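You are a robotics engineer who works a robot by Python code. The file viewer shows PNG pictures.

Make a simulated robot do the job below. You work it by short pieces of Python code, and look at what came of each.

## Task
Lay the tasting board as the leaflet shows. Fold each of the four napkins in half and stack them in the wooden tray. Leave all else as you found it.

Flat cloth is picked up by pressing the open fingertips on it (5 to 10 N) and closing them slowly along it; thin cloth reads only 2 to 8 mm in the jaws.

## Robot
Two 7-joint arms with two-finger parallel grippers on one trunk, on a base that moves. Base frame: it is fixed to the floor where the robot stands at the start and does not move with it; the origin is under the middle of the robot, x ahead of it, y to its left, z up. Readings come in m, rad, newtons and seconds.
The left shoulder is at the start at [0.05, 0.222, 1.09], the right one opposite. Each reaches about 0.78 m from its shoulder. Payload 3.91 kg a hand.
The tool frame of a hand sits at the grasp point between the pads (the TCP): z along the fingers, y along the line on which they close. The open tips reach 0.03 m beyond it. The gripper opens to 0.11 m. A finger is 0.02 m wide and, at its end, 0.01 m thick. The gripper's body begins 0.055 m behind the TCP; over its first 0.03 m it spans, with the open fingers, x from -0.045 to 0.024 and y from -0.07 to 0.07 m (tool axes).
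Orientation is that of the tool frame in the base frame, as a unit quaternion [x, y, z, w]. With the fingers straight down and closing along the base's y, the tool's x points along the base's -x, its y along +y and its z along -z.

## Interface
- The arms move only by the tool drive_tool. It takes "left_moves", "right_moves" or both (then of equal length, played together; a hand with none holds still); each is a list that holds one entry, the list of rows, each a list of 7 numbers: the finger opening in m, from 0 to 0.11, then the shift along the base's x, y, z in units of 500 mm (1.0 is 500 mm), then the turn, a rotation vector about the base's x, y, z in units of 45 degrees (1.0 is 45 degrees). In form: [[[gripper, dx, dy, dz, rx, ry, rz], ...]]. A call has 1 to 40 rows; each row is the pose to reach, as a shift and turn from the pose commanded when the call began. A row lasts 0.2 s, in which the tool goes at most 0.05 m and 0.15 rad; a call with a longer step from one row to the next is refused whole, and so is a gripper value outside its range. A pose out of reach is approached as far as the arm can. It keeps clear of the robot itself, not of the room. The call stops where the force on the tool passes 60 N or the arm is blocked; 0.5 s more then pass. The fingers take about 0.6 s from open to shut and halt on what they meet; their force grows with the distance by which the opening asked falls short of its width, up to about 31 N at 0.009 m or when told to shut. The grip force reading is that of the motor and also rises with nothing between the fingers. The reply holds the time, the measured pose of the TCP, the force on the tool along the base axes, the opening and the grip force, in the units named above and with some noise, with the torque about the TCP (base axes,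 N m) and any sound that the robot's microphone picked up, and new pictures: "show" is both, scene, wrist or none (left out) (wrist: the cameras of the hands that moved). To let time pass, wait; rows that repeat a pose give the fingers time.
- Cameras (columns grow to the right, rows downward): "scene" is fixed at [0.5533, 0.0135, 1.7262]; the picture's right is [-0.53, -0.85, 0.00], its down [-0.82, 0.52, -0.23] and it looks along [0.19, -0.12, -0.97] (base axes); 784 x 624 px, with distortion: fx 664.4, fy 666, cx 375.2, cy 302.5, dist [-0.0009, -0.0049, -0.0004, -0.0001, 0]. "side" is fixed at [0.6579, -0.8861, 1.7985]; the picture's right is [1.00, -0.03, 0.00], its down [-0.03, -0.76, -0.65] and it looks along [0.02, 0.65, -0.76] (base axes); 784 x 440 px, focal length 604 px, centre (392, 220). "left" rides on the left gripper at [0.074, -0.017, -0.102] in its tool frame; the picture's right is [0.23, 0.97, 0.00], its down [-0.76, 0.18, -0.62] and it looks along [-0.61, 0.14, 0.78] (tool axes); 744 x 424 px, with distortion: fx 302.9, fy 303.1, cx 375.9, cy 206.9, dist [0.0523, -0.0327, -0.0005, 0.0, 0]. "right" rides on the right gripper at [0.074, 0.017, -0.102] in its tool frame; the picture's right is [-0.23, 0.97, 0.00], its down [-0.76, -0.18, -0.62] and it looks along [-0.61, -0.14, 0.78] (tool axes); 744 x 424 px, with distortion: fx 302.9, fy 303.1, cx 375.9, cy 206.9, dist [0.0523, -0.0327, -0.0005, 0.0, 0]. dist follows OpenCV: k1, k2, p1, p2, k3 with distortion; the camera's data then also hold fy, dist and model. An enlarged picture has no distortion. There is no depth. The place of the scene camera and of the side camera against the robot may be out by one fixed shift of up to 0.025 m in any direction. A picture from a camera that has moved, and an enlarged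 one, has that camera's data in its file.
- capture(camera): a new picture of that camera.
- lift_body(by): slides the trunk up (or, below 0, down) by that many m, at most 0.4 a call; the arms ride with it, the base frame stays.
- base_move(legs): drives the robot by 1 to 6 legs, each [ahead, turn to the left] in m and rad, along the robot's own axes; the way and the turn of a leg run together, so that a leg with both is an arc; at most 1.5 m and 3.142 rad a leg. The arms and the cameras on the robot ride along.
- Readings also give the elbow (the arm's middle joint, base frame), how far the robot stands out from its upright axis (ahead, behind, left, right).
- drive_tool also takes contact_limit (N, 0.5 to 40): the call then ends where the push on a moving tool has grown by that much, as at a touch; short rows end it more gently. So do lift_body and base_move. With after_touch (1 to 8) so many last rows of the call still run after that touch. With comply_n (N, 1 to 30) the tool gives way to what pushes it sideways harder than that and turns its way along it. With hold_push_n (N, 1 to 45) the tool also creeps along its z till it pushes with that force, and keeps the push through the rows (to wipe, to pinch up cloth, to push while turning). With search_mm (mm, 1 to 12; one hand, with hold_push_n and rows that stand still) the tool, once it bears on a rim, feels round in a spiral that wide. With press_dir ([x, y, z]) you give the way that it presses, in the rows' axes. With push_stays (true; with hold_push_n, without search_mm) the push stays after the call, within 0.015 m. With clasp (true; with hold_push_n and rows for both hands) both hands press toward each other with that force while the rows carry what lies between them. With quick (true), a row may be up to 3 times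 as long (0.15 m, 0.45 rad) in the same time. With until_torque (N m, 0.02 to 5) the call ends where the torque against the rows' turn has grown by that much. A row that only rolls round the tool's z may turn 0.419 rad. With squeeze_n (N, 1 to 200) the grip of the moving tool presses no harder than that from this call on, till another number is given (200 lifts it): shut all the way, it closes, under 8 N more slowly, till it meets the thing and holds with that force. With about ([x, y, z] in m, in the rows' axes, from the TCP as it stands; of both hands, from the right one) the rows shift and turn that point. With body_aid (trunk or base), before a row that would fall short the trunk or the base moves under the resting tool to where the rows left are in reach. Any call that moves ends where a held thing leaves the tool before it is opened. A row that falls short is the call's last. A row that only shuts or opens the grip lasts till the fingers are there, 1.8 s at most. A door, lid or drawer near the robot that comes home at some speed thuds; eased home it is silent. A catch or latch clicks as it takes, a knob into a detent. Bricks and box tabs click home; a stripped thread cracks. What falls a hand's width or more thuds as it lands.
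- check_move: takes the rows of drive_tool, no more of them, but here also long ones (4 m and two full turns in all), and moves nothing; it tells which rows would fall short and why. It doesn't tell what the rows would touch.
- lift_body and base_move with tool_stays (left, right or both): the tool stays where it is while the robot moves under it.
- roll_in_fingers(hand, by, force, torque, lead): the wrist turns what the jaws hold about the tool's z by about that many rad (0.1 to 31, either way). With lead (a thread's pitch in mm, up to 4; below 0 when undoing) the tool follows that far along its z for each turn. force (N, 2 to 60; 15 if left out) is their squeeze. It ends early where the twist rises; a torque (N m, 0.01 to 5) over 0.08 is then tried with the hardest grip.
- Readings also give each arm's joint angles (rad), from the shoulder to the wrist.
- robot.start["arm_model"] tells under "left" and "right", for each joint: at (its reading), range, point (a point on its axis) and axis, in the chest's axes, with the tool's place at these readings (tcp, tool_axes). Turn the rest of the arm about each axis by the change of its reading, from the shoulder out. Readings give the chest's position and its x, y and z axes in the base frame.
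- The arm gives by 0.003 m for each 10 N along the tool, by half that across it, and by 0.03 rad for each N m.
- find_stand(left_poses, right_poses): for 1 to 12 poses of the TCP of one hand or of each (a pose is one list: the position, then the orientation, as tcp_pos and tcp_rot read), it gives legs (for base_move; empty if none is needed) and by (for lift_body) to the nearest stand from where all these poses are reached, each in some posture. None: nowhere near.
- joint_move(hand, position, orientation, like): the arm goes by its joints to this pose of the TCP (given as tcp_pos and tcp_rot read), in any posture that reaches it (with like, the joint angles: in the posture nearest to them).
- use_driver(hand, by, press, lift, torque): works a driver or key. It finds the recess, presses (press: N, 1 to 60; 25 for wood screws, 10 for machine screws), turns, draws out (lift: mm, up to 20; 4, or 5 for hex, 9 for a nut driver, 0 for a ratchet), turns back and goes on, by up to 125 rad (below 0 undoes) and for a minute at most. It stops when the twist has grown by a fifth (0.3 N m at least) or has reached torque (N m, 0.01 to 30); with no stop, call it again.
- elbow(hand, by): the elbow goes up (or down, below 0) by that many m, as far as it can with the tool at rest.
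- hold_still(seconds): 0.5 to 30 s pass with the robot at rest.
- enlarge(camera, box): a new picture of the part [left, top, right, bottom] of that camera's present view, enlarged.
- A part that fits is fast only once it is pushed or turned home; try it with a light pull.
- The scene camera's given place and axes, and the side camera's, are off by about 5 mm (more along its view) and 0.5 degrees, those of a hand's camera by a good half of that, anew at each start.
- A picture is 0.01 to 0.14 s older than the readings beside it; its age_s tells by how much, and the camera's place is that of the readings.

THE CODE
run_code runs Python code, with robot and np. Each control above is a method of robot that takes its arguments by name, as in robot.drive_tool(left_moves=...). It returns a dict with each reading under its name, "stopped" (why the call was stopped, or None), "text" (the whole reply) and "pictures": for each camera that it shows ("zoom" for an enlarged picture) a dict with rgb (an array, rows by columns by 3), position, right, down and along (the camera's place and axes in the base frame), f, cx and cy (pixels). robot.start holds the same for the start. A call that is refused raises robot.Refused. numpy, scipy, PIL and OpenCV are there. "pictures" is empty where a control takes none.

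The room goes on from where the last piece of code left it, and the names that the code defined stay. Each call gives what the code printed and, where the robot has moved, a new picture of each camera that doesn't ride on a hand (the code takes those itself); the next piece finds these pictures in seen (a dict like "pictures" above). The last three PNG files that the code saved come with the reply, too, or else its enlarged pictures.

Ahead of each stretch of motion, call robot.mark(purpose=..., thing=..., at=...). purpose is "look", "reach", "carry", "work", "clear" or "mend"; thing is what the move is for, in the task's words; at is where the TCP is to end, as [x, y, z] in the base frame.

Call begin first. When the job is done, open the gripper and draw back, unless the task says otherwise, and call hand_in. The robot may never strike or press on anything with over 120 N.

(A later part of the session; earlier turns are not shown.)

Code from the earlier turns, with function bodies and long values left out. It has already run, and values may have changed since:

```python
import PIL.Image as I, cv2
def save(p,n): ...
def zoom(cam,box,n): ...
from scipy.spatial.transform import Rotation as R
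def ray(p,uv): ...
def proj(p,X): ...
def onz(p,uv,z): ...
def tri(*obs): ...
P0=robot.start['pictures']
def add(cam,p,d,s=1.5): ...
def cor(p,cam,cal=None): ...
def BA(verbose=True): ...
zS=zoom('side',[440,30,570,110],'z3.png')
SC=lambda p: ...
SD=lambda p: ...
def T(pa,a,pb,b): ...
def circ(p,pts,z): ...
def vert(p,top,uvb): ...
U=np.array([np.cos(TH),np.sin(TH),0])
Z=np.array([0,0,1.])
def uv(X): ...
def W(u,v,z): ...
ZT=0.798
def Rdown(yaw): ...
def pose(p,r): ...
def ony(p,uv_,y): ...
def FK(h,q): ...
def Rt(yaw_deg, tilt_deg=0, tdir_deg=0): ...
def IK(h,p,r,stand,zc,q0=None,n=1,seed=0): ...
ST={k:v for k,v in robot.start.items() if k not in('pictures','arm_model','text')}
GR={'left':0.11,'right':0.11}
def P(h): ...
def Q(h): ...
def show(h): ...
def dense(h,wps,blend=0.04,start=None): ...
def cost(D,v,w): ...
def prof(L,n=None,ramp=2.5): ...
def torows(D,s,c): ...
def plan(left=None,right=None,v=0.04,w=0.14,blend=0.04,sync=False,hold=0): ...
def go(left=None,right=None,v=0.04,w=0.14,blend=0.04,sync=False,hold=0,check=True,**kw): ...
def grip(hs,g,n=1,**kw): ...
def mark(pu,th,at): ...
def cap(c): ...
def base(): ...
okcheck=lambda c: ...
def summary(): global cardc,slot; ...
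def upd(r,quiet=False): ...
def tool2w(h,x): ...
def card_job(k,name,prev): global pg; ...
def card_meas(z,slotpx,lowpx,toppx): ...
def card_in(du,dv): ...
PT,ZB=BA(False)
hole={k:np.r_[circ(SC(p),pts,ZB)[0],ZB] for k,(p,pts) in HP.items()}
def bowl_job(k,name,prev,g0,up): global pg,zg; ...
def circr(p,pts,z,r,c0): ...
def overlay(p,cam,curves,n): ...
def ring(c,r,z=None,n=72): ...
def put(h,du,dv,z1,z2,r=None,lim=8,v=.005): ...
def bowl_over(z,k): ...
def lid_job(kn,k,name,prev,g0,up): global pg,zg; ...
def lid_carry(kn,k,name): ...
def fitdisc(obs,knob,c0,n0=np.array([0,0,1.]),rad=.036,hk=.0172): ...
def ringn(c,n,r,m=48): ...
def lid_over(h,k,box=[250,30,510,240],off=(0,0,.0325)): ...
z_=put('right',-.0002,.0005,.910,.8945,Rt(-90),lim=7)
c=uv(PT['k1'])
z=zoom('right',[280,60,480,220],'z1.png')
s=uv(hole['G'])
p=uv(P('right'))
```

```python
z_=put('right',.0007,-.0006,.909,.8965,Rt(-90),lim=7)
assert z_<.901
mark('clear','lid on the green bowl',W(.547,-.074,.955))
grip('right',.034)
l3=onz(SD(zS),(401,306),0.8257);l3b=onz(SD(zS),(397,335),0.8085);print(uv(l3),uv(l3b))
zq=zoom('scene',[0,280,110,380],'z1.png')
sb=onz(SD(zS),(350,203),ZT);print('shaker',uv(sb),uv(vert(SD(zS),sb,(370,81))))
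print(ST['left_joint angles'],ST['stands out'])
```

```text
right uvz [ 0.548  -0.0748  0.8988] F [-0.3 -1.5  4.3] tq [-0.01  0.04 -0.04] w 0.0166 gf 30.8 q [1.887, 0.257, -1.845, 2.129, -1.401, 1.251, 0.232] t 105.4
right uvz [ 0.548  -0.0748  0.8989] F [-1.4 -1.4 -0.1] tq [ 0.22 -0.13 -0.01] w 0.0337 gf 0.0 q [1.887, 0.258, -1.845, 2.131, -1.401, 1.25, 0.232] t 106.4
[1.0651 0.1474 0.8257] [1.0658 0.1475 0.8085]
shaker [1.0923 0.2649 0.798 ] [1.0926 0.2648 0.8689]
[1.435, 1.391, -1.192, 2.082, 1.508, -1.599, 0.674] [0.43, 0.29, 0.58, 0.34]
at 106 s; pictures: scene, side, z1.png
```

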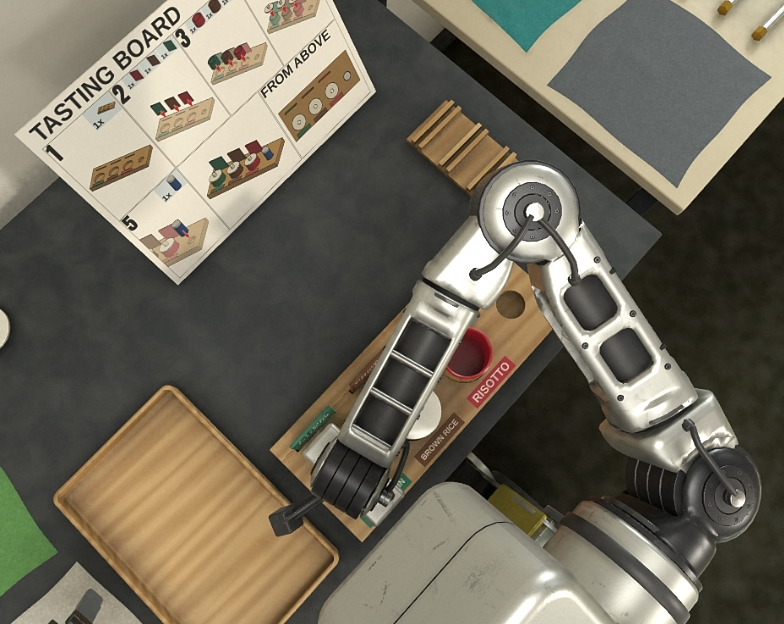

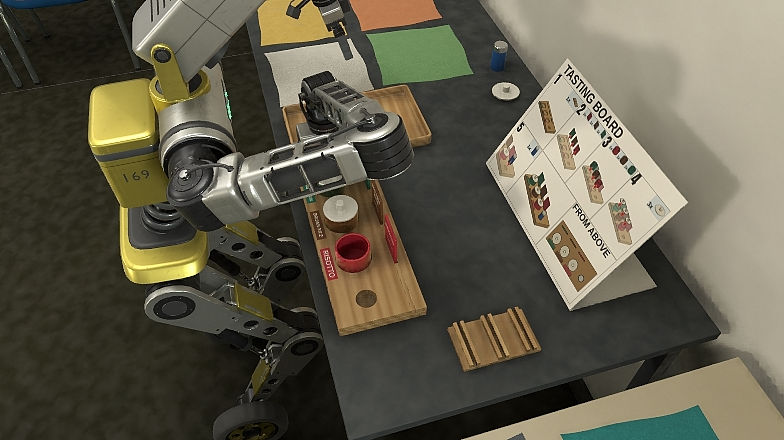

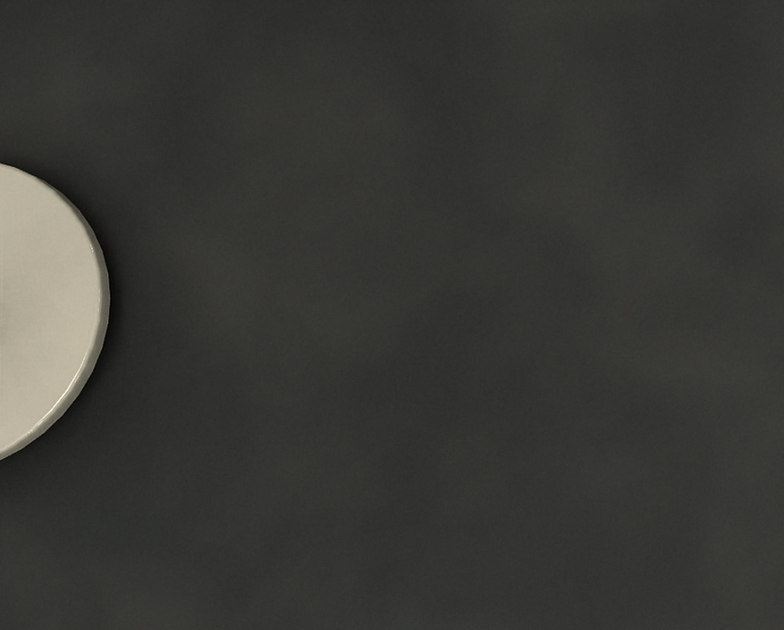

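```python
zp=zoom('side',[80,170,340,330],'z1.png')
im=I.fromarray(P0['side']['rgb'][170:380,0:260]).resize((1040,840),I.LANCZOS);im.save('z2.png')
print(zp['f'],zp['cx'],zp['cy'])
```

```text
1662.2 892.5 137.5
at 106 s; pictures: z1.png, z2.png
```

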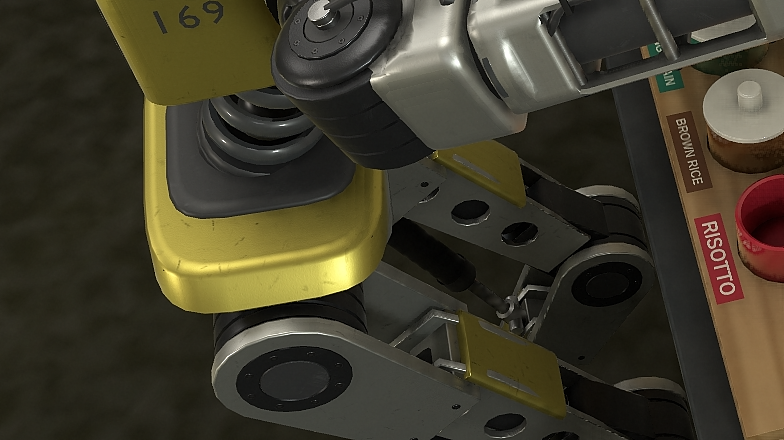

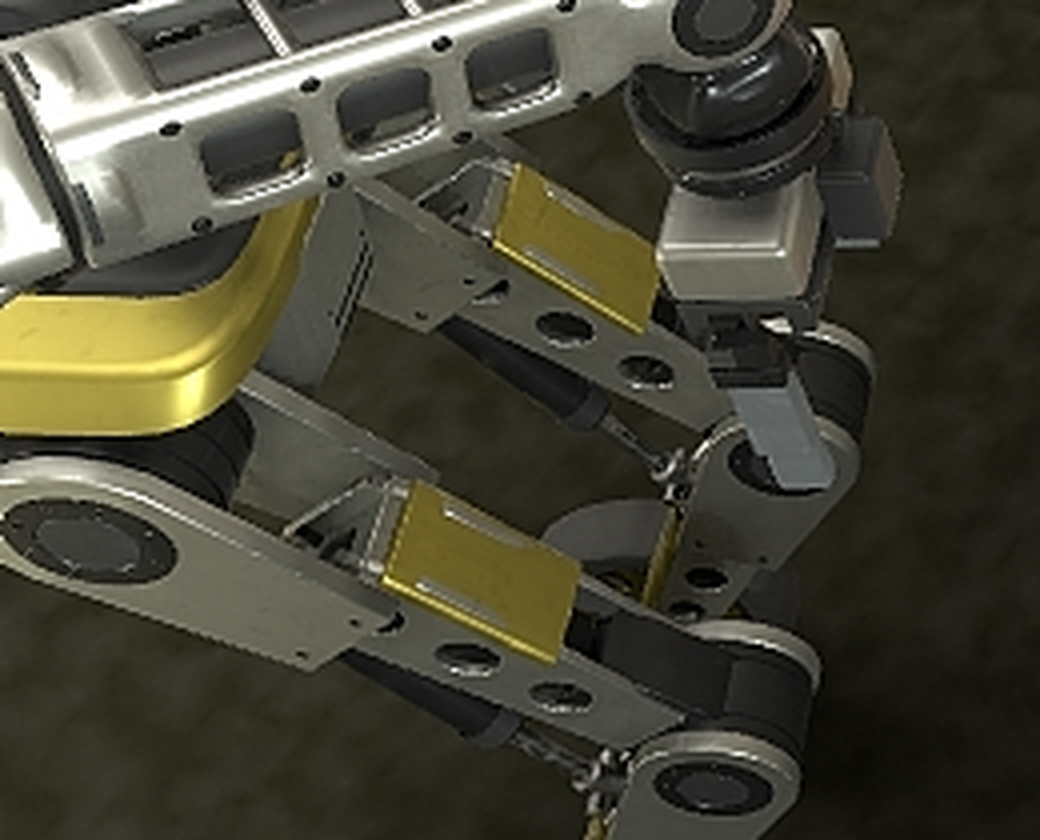

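```python
def inrobot(p,x,y,hd):
    q=dict(p);Ri=R.from_rotvec([0,0,-hd])
    q['position']=Ri.apply(p['position']-np.array([x,y,0]))
    for k in('right','down','along'): q[k]=Ri.apply(p[k])
    return q
a=inrobot(SD(P0['side']),0,0,0);b=inrobot(SD(zp),.2711,.0001,.252)
f=lambda q:((q[0]+.5)/4-.5,(q[1]+.5)/4-.5+170)
for n,pa,pb in (('hipR',(87,541),(294,378)),('pelvisFR',(185,385),(342,264)),('plateR',(383,580),(466,377)),('plateR2',(555,660),(566,416)),('holeL',(565,328),(470,212)),('kneeL',(775,462),(607,285))):
    print(n,*tri((a,f(pa)),(b,pb)))
for th in (-40,):
  for u0 in (.264,.29):
    st2=(u0,-0.07,th);print(st2)
    for br,q0 in (('A',[1.5,.8,-1.5,.8,1.5,-1.4,-2]),('B',[1.32,1.16,-1.47,.86,-1.71,1.,.36])):
      q=q0
      for n,p,r in (('lid3',W(1.056,.146,.842),Rt(185,17,5)),('hR',W(.547,-.275,.90),Rt(180-70,17,-70)),('hRup',W(.547,-.275,.96),Rt(180-70,17,-70)),('shaker',W(1.087,.263,.862),Rt(195,35,15)),('hS',W(.547,-.38,.88),Rt(180-45,35,-45)),('hS',W(.547,-.38,.88),Rt(180-90,35,-90))):
        o=IK('left',p,r,st2,1.09,q)[0];q=o[2];print(' ',br,n,*o)
```

```text
hipR [-0.0881 -0.1704  0.7366] [0.0, 0.0]
pelvisFR [-0.0371 -0.1104  0.7851] [0.0019, 0.0019]
plateR [ 0.0261 -0.1479  0.6539] [0.0009, 0.0009]
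plateR2 [ 0.0936 -0.1518  0.5686] [0.0013, 0.0013]
holeL [0.0424 0.0912 0.5681] [0.0005, 0.0005]
kneeL [0.1506 0.0647 0.4465] [0.0026, 0.0026]
(0.264, -0.07, -40)
  A lid3 0.0001 0.2 [ 1.32  1.16 -1.41  0.7   1.46 -1.17 -2.8 ] [0.72 0.19 1.06]
  A hR 0.0 0.32 [ 1.71  0.46 -1.74  2.2   1.33 -1.31 -1.89] [ 0.73 -0.02  1.13]
  A hRup 0.0 0.34 [ 1.9   0.47 -1.69  2.18  1.55 -1.32 -1.94] [ 0.72 -0.01  1.18]
  A shaker 0.0001 0.27 [ 1.24  1.31 -1.4   0.67  1.41 -0.83 -2.73] [0.7  0.23 1.06]
  A hS 0.0 0.49 [ 1.65  0.09 -1.82  1.89  0.96 -1.44 -1.32] [ 0.68 -0.12  1.11]
  A hS 0.0 0.55 [ 1.57  0.37 -1.75  1.97  1.02 -0.98 -2.23] [ 0.72 -0.05  1.09]
  B lid3 0.0 0.66 [ 1.33  1.16 -1.43  0.7  -1.67  1.16  0.34] [0.72 0.19 1.06]
  B hR 0.0 0.32 [ 1.73  0.46 -1.75  2.2  -1.81  1.3   1.26] [ 0.73 -0.02  1.13]
  B hRup 0.0 0.34 [ 1.91  0.47 -1.71  2.18 -1.58  1.3   1.2 ] [ 0.72 -0.01  1.18]
  B shaker 0.0 0.63 [ 1.23  1.31 -1.39  0.67 -1.74  0.84  0.41] [0.7  0.23 1.06]
  B hS 0.0 0.48 [ 1.71  0.07 -1.88  1.89 -2.14  1.38  1.86] [ 0.67 -0.12  1.13]
  B hS 0.0 0.55 [ 1.48  0.38 -1.66  1.97 -2.15  1.05  0.86] [ 0.72 -0.04  1.06]
(0.29, -0.07, -40)
  A lid3 0.0001 0.34 [ 1.27  1.29 -1.39  0.95  1.43 -1.17 -2.66] [0.73 0.22 1.06]
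  A hR 0.0 0.29 [ 1.74  0.38 -1.75  2.22  1.33 -1.32 -1.78] [ 0.75 -0.04  1.13]
  A hRup 0.0 0.31 [ 1.92  0.4  -1.69  2.2   1.56 -1.31 -1.84] [ 0.74 -0.03  1.18]
  A shaker 0.0001 0.43 [ 1.15  1.45 -1.35  0.92  1.34 -0.83 -2.57] [0.7  0.26 1.07]
  A hS 0.0 0.42 [ 1.66  0.02 -1.83  1.89  0.98 -1.46 -1.25] [ 0.69 -0.13  1.11]
  A hS 0.0 0.52 [ 1.55  0.32 -1.74  1.99  0.97 -1.04 -2.15] [ 0.74 -0.06  1.08]
  B lid3 0.0 0.84 [ 1.27  1.29 -1.4   0.95 -1.71  1.16  0.48] [0.73 0.22 1.06]
  B hR 0.0 0.29 [ 1.75  0.38 -1.76  2.22 -1.81  1.3   1.36] [ 0.74 -0.04  1.14]
  B hRup 0.0 0.31 [ 1.94  0.4  -1.71  2.2  -1.58  1.29  1.3 ] [ 0.74 -0.03  1.19]
  B shaker 0.0 0.89 [ 1.12  1.45 -1.32  0.92 -1.81  0.84  0.57] [0.7  0.26 1.07]
  B hS 0.0 0.41 [ 1.72  0.   -1.87  1.89 -2.13  1.41  1.92] [ 0.69 -0.14  1.13]
  B hS 0.0 0.52 [ 1.5   0.32 -1.69  1.99 -2.18  1.07  0.96] [ 0.74 -0.06  1.07]
at 106 s; pictures: none, as the robot has not moved
```

```python
mark('clear','lid on the green bowl',W(.60,-.47,1.0))
go(right=[(W(.548,-.075,.96),),(W(.60,-.28,.99),),(W(.60,-.47,1.0),)],left=[(W(.66,.55,.955),Rt(0),.045)],blend=.04)
mark('reach','third lid',W(1.065,.1475,.842))
r=upd(robot.base_move(legs=[[0.06,0.0],[0.0,float(np.radians(-40))]]));base();show('left')
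pl=cap('left');save(pl,'l.png')
```

```text
left uvz [0.6597 0.5496 0.9545] F [-0.4 -0.9  0.6] tq [ 0.12 -0.17  0.01] w 0.0459 gf 0.0 q [1.421, 1.34, -1.152, 1.037, 1.403, -1.785, -0.326] t 109.7
right uvz [ 0.5992 -0.4709  0.9981] F [-0.3 -0.1 -2.4] tq [ 0.03  0.02 -0.22] w 0.0337 gf 0.1 q [2.066, 1.511, -1.745, 1.986, -1.407, 1.85, -1.073] t 109.7
NOTE: stopped in leg 2: the robot was blocked (the scanner: something stands in the base's way); the commanded pose is now the measured one ['stops so far: 1', "stopped in leg 2: the robot was blocked (the scanner: something stands in the base's way); the commanded pose is now the measured one"]
base uv [ 0.3219 -0.0649  0.    ] head -11.670489812104902 chest [0.3297, 0.0151, 1.0908] [0.44, 0.29, 0.67, 0.58]
left uvz [0.8368 0.4566 0.9549] F [-0.5  2.   0.9] tq [-0.36 -0.15  0.03] w 0.0459 gf 0.1 q [1.422, 1.34, -1.152, 1.038, 1.401, -1.785, -0.325] t 114.4
at 114 s; pictures: scene, side, l.png
```

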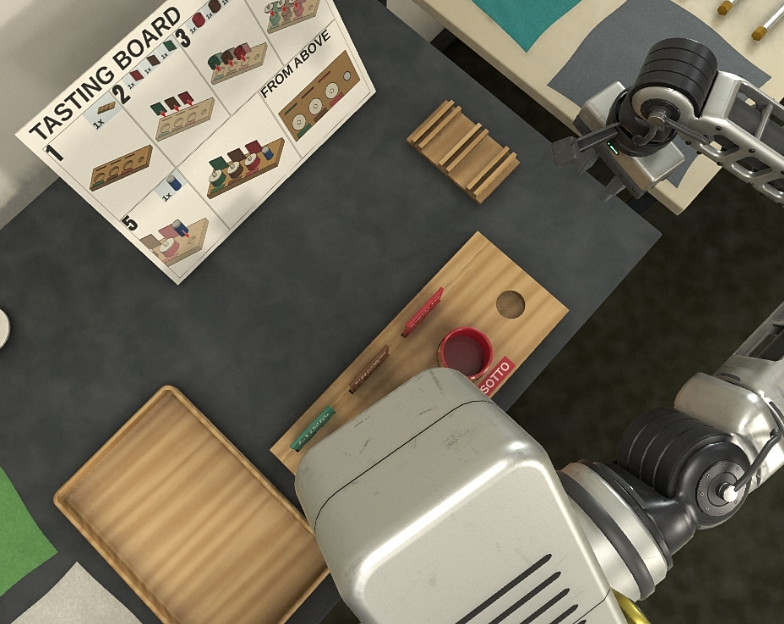

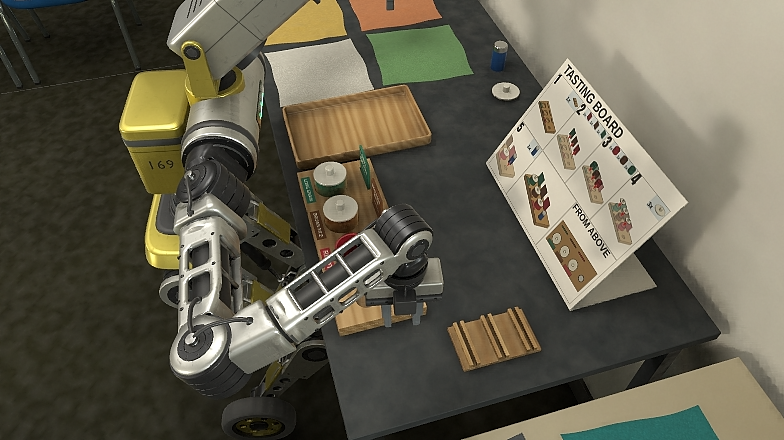

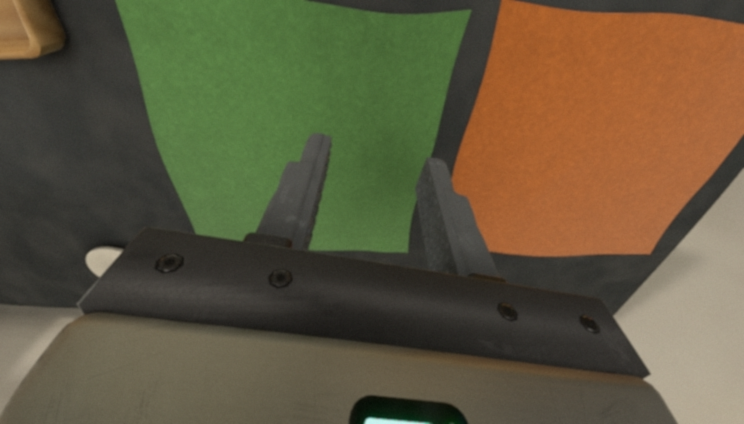

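```python
print(r['text'])
zz=zoom('side',[130,150,400,440],'z1.png');save(cap('right'),'r.png')
st2=(.323,-.067,-11.7)
for al,q0 in ((24,[1.5,.8,-1.5,.8,1.5,-1.4,0]),):
      q=q0
      for n,p,rr in (('lid3',W(1.053,.1475,.84),Rt(0,24,0)),('hR',W(.547,-.272,.90),Rt(-90,24,-90)),('hR',W(.541,-.274,.90),Rt(-60,24,-60)),('hRup',W(.541,-.274,.96),Rt(-60,24,-60)),('shaker',W(1.085,.263,.862),Rt(10,40,10)),('hS',W(.547,-.376,.88),Rt(-90,40,-90)),('hS',W(.547,-.376,.88),Rt(-60,40,-60))):
        o=IK('left',p,rr,st2,1.09,q)[0];q=o[2];print(' ',n,*o)
for nm,ps in (('lid',[pose(W(1.053,.1475,.84),Rt(0,24,0)),pose(W(.547,-.272,.90),Rt(-90,24,-90))]),('lidvert',[pose(W(1.065,.1475,.84),Rt(0))]),('shaker',[pose(W(1.085,.263,.862),Rt(10,40,10)),pose(W(.547,-.376,.88),Rt(-90,40,-90))])):
    print(nm,robot.find_stand(left_poses=ps)['text'])
```

```text
time_s: 114.4
left_tcp_pos: [0.6967, 0.6506, 0.9549]
left_tcp_rot: [-0.026, 1.0, -0.001, 0.001]
left_contact_force: [-1.0, 1.8, 0.9]
left_ft_torque: [-0.31, -0.23, 0.03]
left_grip_width: 0.0459
left_gripper_force: 0.1
left_joint angles: [1.422, 1.34, -1.152, 1.038, 1.401, -1.785, -0.325]
left_elbow: [0.441, 0.529, 1.086]
right_tcp_pos: [0.6853, -0.3711, 0.9981]
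right_tcp_rot: [0.69, 0.724, 0.0, -0.001]
right_contact_force: [-0.1, -0.3, -2.0]
right_ft_torque: [0.11, 0.02, -0.09]
right_grip_width: 0.0337
right_gripper_force: 0.1
right_joint angles: [2.066, 1.51, -1.745, 1.988, -1.407, 1.85, -1.07]
right_elbow: [0.44, -0.498, 1.106]
trunk travel left (down, up): [-0.333, 0.15]
robot x, y, heading: [0.3279, 0.0173, 0.048]
stands out: [0.44, 0.29, 0.67, 0.58]
chest position: [0.3297, 0.0151, 1.0908]
chest axes: [[0.9988, 0.048, 0.0], [-0.048, 0.9988, 0.0], [0.0, 0.0, 1.0]]
stops so far: 1
stopped in leg 2: the robot was blocked (the scanner: something stands in the base's way); the commanded pose is now the measured one
  lid3 0.0 0.66 [ 1.33  0.54 -1.26  0.7   1.15 -1.13  0.37] [0.7  0.22 1.03]
  hR 0.0 0.36 [ 1.54 -0.04 -1.61  1.96  1.27 -1.22  0.68] [0.7  0.05 1.08]
  hR 0.0 0.23 [ 1.63 -0.17 -1.66  1.97  1.18 -1.35  1.36] [0.69 0.01 1.11]
  hRup 0.0 0.25 [ 1.9  -0.16 -1.6   1.96  1.43 -1.26  1.34] [0.67 0.02 1.18]
  shaker 0.0 0.67 [ 1.27  0.71 -1.18  0.71  1.   -0.87  0.45] [0.68 0.27 1.03]
  hS 0.0 0.2 [ 1.25 -0.2  -1.56  1.68  0.91 -1.08  0.57] [0.67 0.01 1.  ]
  hS 0.0001 0.05 [ 1.23 -0.35 -1.6   1.68  0.61 -1.41  1.18] [ 0.64 -0.03  1.  ]
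lid legs: [[0.0, -1.25], [-0.2372, 0.0], [0.0, 0.202]]
by: -0.2
lidvert legs: None
by: None
shaker legs: []
by: -0.1
at 114 s; pictures: scene, side, z1.png, r.png
```

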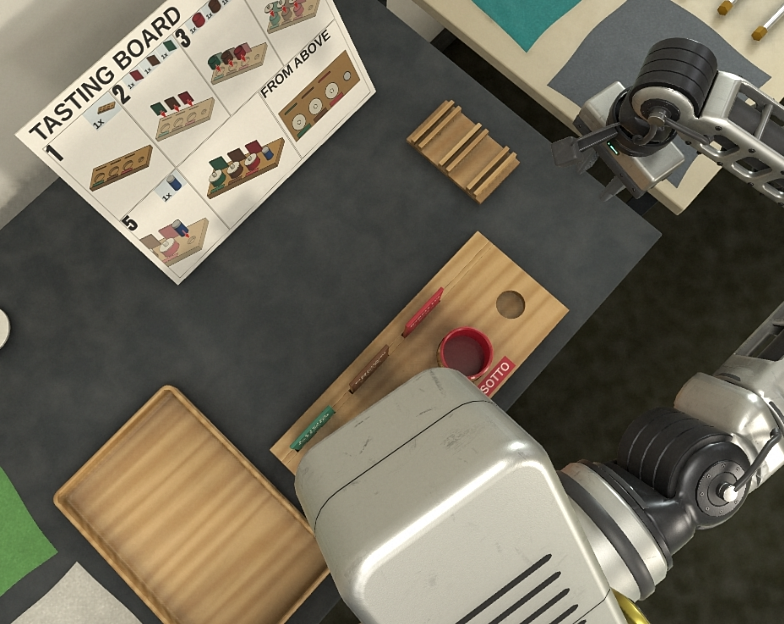

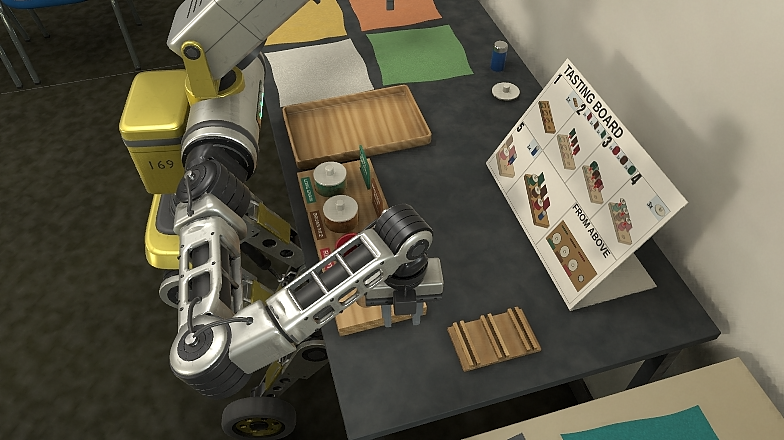

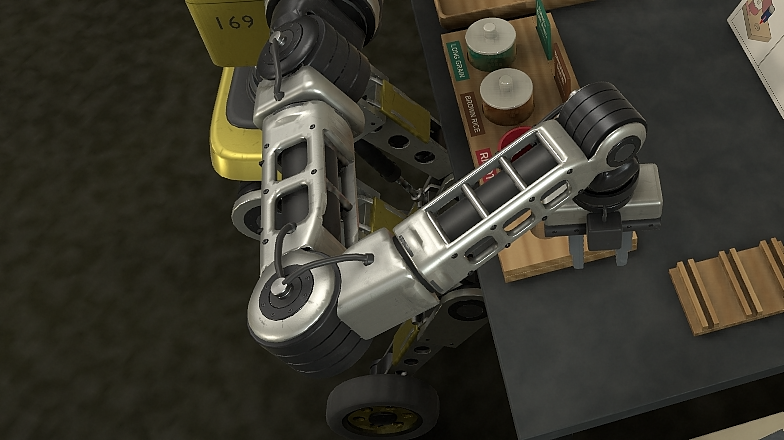

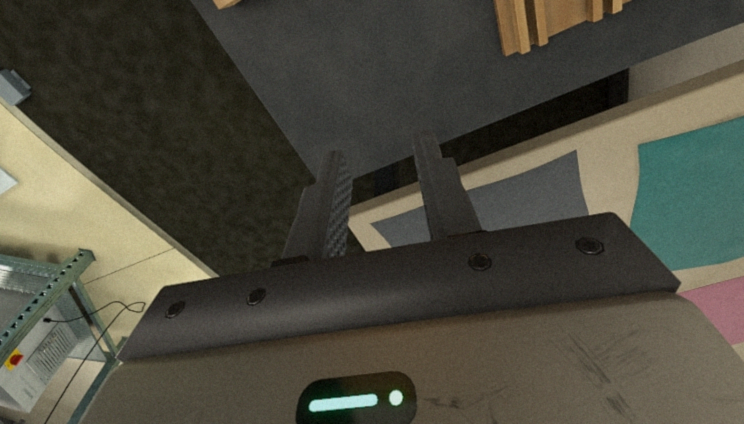

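```python
def chk(left=None,right=None):
    mv={}
    for h,wp in(('left',left),('right',right)):
        if wp is None: continue
        p0,r0=P(h),Q(h);rows=[];rvp=np.zeros(3)
        for w in wp:
            rv=(w[1]*r0.inv()).as_rotvec();n=np.linalg.norm(rv)
            if n>1e-6:
                alt=rv*(1-2*np.pi/n)
                if np.linalg.norm(alt-rvp)<np.linalg.norm(rv-rvp): rv=alt
            rvp=rv;rows.append([GR[h]]+list(map(float,(w[0]-p0)/.5))+list(map(float,rv/(np.pi/4))))
        mv[h+'_moves']=[rows]
    return robot.check_move(**mv)['text']
for al in (20,23):
  for d in (-60,-75,-90):
    ra=Rt(0,al,0);rb=Rt(d,al,d);g=W(1.068,.1475,.813)-ra.apply([0,0,.0318]);pb=W(.547,-.284,.869)-rb.apply([0,0,.0318])
    print('lid',al,d,chk(left=[(g+[0,0,.05],ra),(g,ra),(g+[0,0,.03],ra),(W(.75,0,.96),Rt(d/2,al,d/2)),(pb+[0,0,.065],rb),(pb,rb)]))
for al in (35,39):
  for d in (-60,-75,-90):
    ra=Rt(10,al,10);rb=Rt(d,al,d);g=W(1.0925,.265,.855)-ra.apply([0,0,.012]);pb=W(.547,-.384,.869)-rb.apply([0,0,.012])
    print('shaker',al,d,chk(left=[(g+[0,0,.05]-.04*U,ra),(g,ra),(g+[0,0,.03],ra),(W(.75,0,.97),Rt(d/2,al,d/2)),(pb+[0,0,.1],rb),(pb,rb)]))
```

```text
lid 20 -60 every row is in reach
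lid 20 -75 every row is in reach
lid 20 -90 every row is in reach
lid 23 -60 every row is in reach
lid 23 -75 every row is in reach
lid 23 -90 every row is in reach
shaker 35 -60 every row is in reach
shaker 35 -75 every row is in reach
shaker 35 -90 every row is in reach
shaker 39 -60 every row is in reach
shaker 39 -75 every row is in reach
shaker 39 -90 every row is in reach
at 114 s; pictures: scene, side
```

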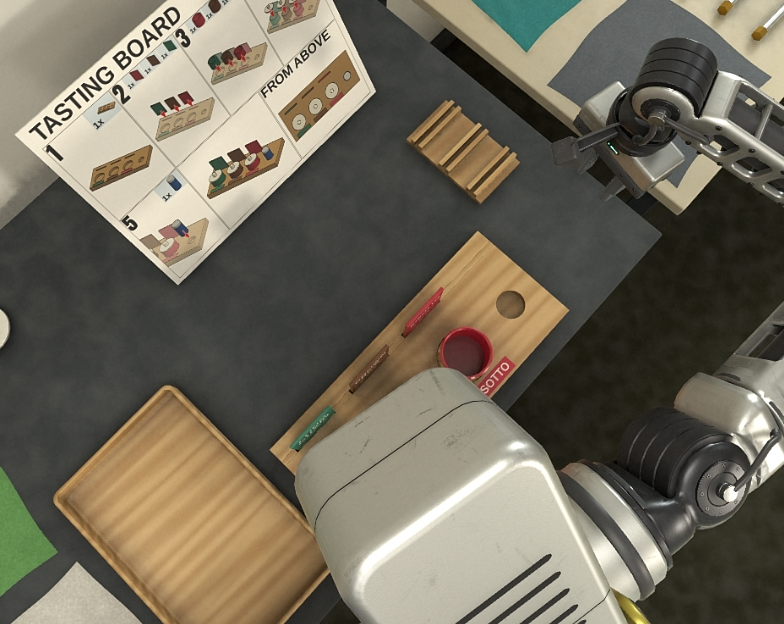

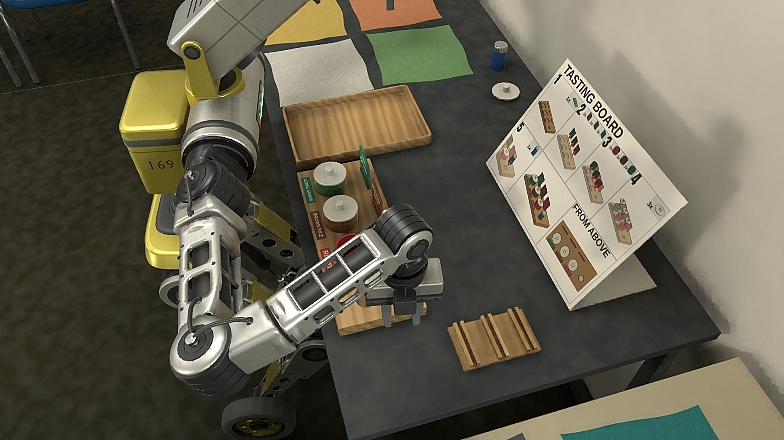

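```python
plN=pl
AL=21.;ra=Rt(0,AL,0)
k3=W(1.0654,.1475,.8085)
def tcp_for(knobbase,r,hz=.001):
    fw=r.apply([0,0,1.]);fw[2]=0;fw/=np.linalg.norm(fw)
    return knobbase+fw*.003+Z*(.01*np.sin(np.radians(AL))+hz)-r.apply([0,0,.0318])
g=tcp_for(k3,ra)
mark('reach','third lid',g)
go(left=[(W(.97,.17,.92),Rt(0,AL,0),.04),(g-ra.apply([0,0,.03]),ra,.036)],blend=.05)
zl2=zoom('left',[280,50,480,200],'z1.png')
overlay(zl2,'left',[(ring(k3,.036),(0,255,0)),(ring(k3,.0087,.8257,24),(0,255,0))]+[(np.array([tool2w('left',[x,y,.03]) for x in(.01,-.01) for y in(ST['left_grip_width']/2,-ST['left_grip_width']/2)]),(255,0,0))],'z1.png')
pl=cap('left');save(pl,'l.png')
```

```text
NOTE: None ['stops so far: 1']
left uvz [1.046  0.1476 0.8711] F [-1.9 -2.2 -0.3] tq [ 0.09 -0.36  0.17] w 0.037 gf 0.0 q [1.365, 0.546, -1.194, 0.712, 1.133, -1.265, 0.349] t 117.5
at 117 s; pictures: scene, side, z1.png, l.png
```

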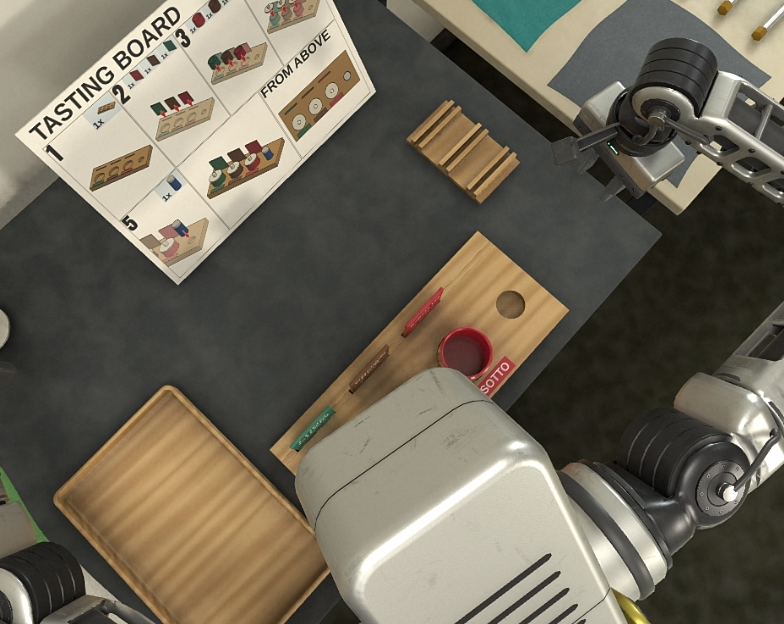

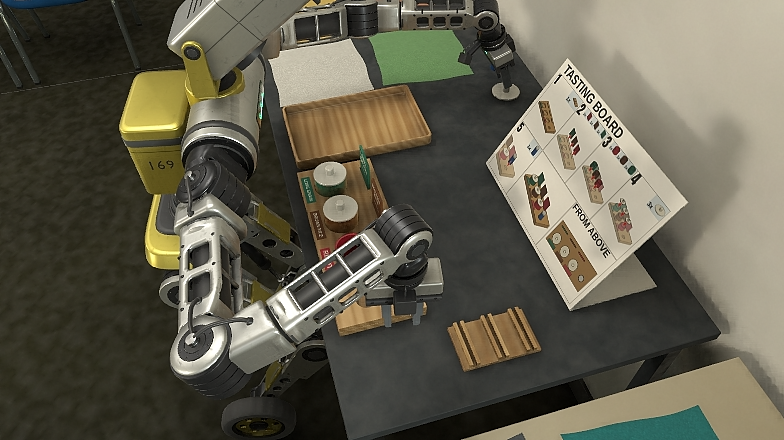

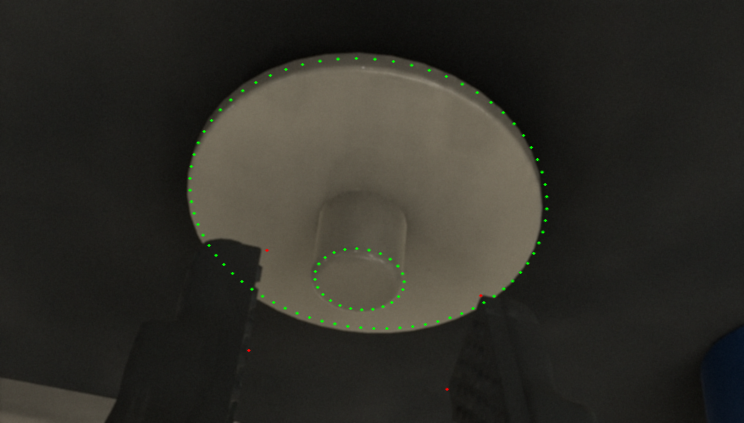

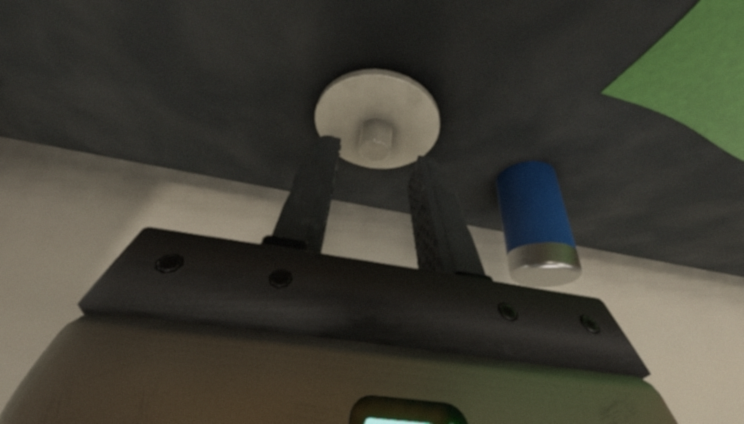

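```python
def upd(r,quiet=False):
    ST.update({k:v for k,v in r.items() if k not in('pictures','text')})
    extra=[l for l in r['text'].split('\n') if not l.startswith(('left_','right_','time_s','trunk','robot x','stands','chest','left joints allow','right joints allow','stops so far'))]
    if r.get('stopped') or extra: print('NOTE:',extra)
    return r
zsh=zoom('left',[450,130,650,300],'z3.png')
k3=k3+.001*U;g=tcp_for(k3,ra,.0012)
go(left=[(g,ra,.03)],v=.015)
grip('left',0.0,n=2,squeeze_n=200)
pg=P('left').copy();rg=Q('left')
zl3=zoom('left',[280,70,480,220],'z1.png')
overlay(zl3,'left',[(ring(k3,.036),(0,255,0)),(ring(k3,.0087,.8257,24),(0,255,0))],'z1.png')
```

```text
left uvz [1.0578 0.147  0.8428] F [-0.6 -0.  -1.1] tq [-0.11 -0.16  0.28] w 0.0311 gf 0.1 q [1.347, 0.452, -1.182, 0.517, 1.131, -1.176, 0.251] t 118.9
left uvz [1.0577 0.1472 0.8426] F [-0.3 -0.1  0.6] tq [-0.1  -0.05  0.28] w 0.0166 gf 30.8 q [1.347, 0.452, -1.182, 0.517, 1.131, -1.178, 0.251] t 119.7
at 120 s; pictures: scene, side, z3.png, z1.png
```

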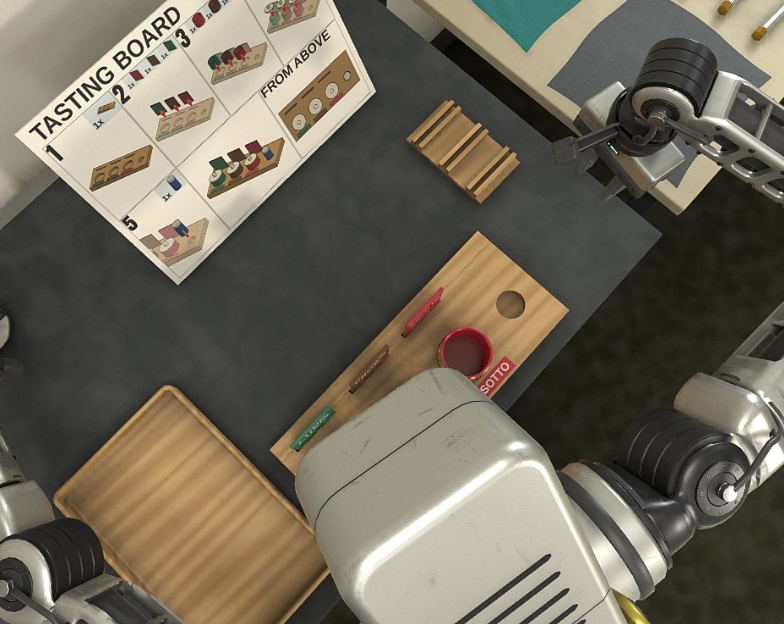

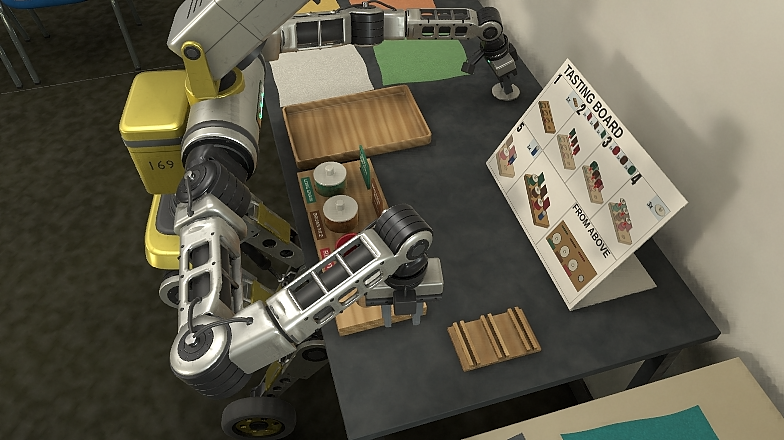

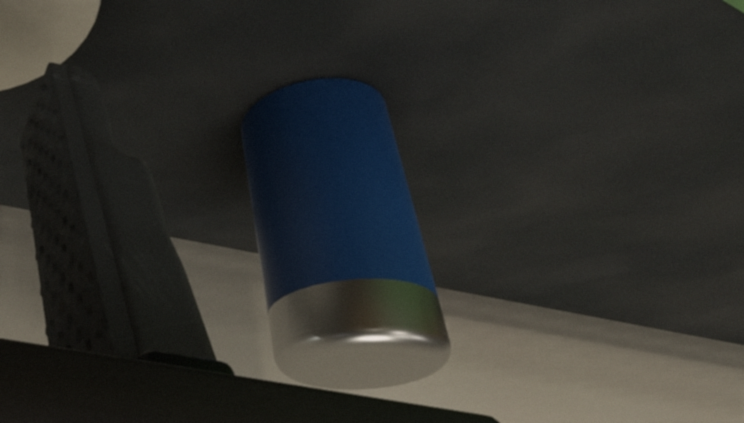

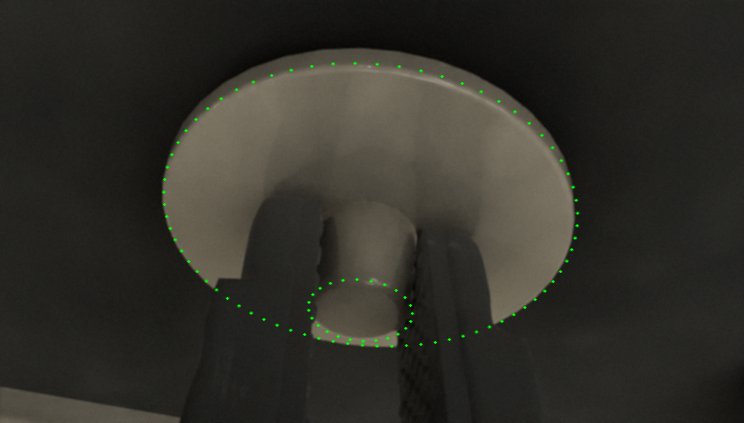

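```python
off3=rg.inv().apply(k3-pg);off3[1]=0;print(off3)
D=-80;rb=Rt(D,AL,D)
pb=W(.5468,-.2835,.865)-rb.apply(off3)
mark('carry','third lid to the red bowl',pb)
p=uv(pg)
r=go(left=[(W(p[0]-.004,p[1],.868),),(W(.80,-.03,.895),Rt(-35,AL,-35)),(W(.70,-.20,.965),Rt(-62,AL,-62)),(pb+[0,0,.066],rb),(pb+[0,0,.017],rb)],blend=[.015,.06,.04,.025],v=.021)
def lid_overL(k):
    z=zoom('left',[260,20,500,220],'z1.png');kc=tool2w('left',off3);print('pred lid',uv(kc),'hole',uv(hole[k]))
    overlay(z,'left',[(ring(kc,.036),(0,255,0)),(ring(kc,.0087,kc[2]+.0172,24),(0,255,0)),(ring(hole[k],.035,.861),(0,255,255)),(ring(hole[k],.0365),(255,255,0))],'z1.png');return z
zl4=lid_overL('R');pl=cap('left');save(pl,'l.png');zs4=zoom('side',[300,200,420,290],'z2.png')
```

```text
[0.0043 0.     0.0349]
left uvz [ 0.5452 -0.2748  0.9165] F [-2.   0.6  1.3] tq [-0.18 -0.15 -0.31] w 0.0166 gf 31.2 q [1.382, -0.117, -1.443, 1.927, 1.176, -1.527, 0.805] t 128.0
pred lid [ 0.5468 -0.2832  0.8823] hole [ 0.5467 -0.284   0.8255]
at 128 s; pictures: scene, side, z1.png, l.png, z2.png
```

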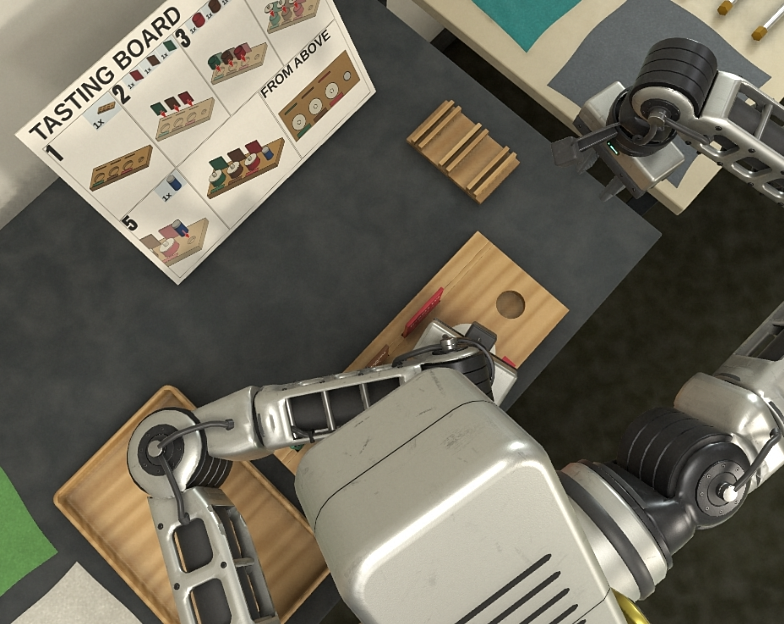

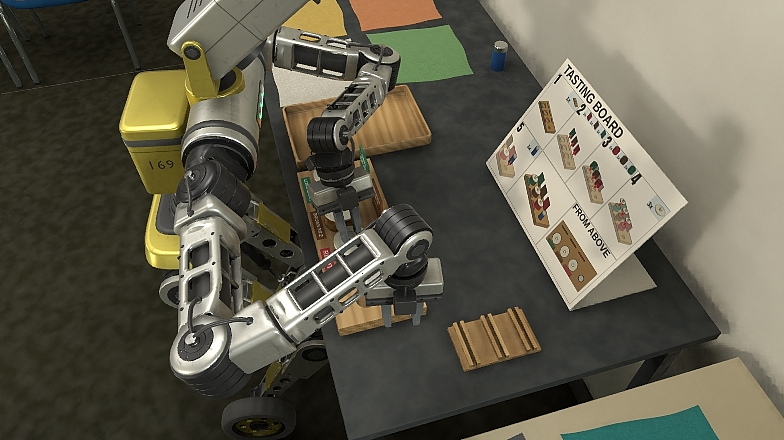

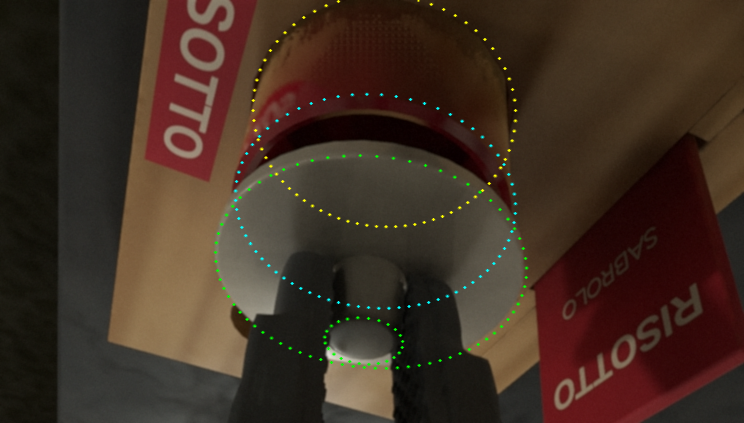

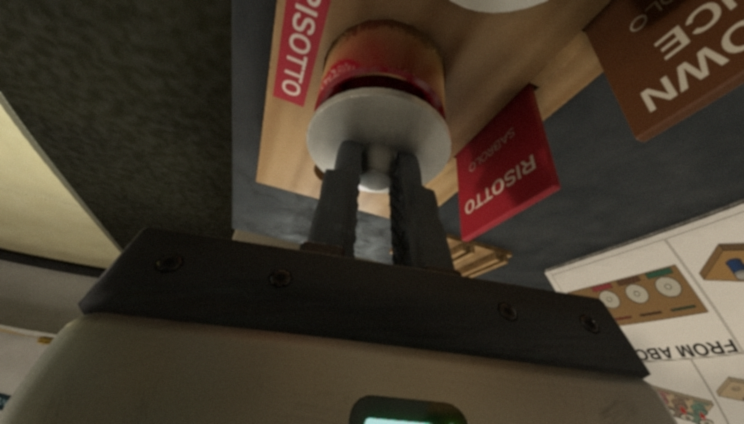

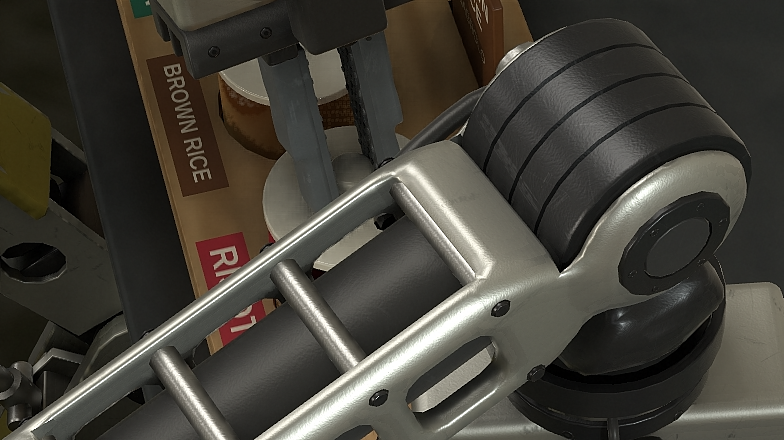

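```python
show('left');show('right');base()
rr=robot.capture(camera='left');print(rr['text'])
zl4=lid_overL('R')
```

```text
left uvz [ 0.5452 -0.2748  0.9165] F [-2.   0.6  1.3] tq [-0.18 -0.15 -0.31] w 0.0166 gf 31.2 q [1.382, -0.117, -1.443, 1.927, 1.176, -1.527, 0.805] t 128.0
right uvz [ 0.5713 -0.5302  0.998 ] F [-2.3  0.3 -0.6] tq [ 0.   -0.43 -0.18] w 0.0337 gf 0.2 q [2.066, 1.51, -1.745, 1.988, -1.407, 1.85, -1.07] t 128.0
base uv [ 0.3219 -0.0649  0.    ] head -11.670489812104902 chest [0.3297, 0.0151, 1.0905] [0.4, 0.29, 0.29, 0.58]
taken
pred lid [ 0.5468 -0.2832  0.8823] hole [ 0.5467 -0.284   0.8255]
at 128 s; pictures: z1.png
```

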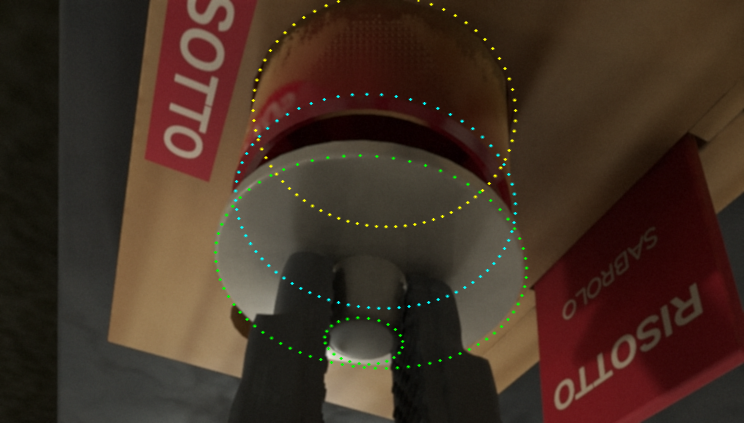

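```python
z_=put('left',-.0002,-.0003,.911,.8975,rb,lim=7)
add('left',zl4,dict(rNR=(145,158),rFR=(209,181),NR=(108,341)),2)
print(proj(cor(zl4,'left'),[PT['rNR'],PT['rFR'],PT['NR']]))
sh=W(1.0923,.2649,ZT)
overlay(zsh,'left',[(ring(sh,.019,ZT,36),(0,255,0)),(ring(sh,.019,.869,36),(0,255,0)),(ring(sh,.019,.853,36),(255,255,0))],'z1.png')
overlay(zS,'side',[(ring(sh,.019,ZT,36),(0,255,0)),(ring(sh,.019,.869,36),(0,255,0)),(ring(sh,.019,.853,36),(255,255,0))],'z2.png')
```

```text
left uvz [ 0.5452 -0.2754  0.8997] F [-0.5 -0.3  3.9] tq [0.1  0.02 0.02] w 0.0166 gf 31.2 q [1.353, -0.11, -1.482, 1.925, 1.136, -1.496, 0.803] t 129.5
[[146.9231 156.9014]
 [210.7373 179.9247]
 [109.5548 341.0421]]
at 130 s; pictures: scene, side, z1.png, z2.png
```

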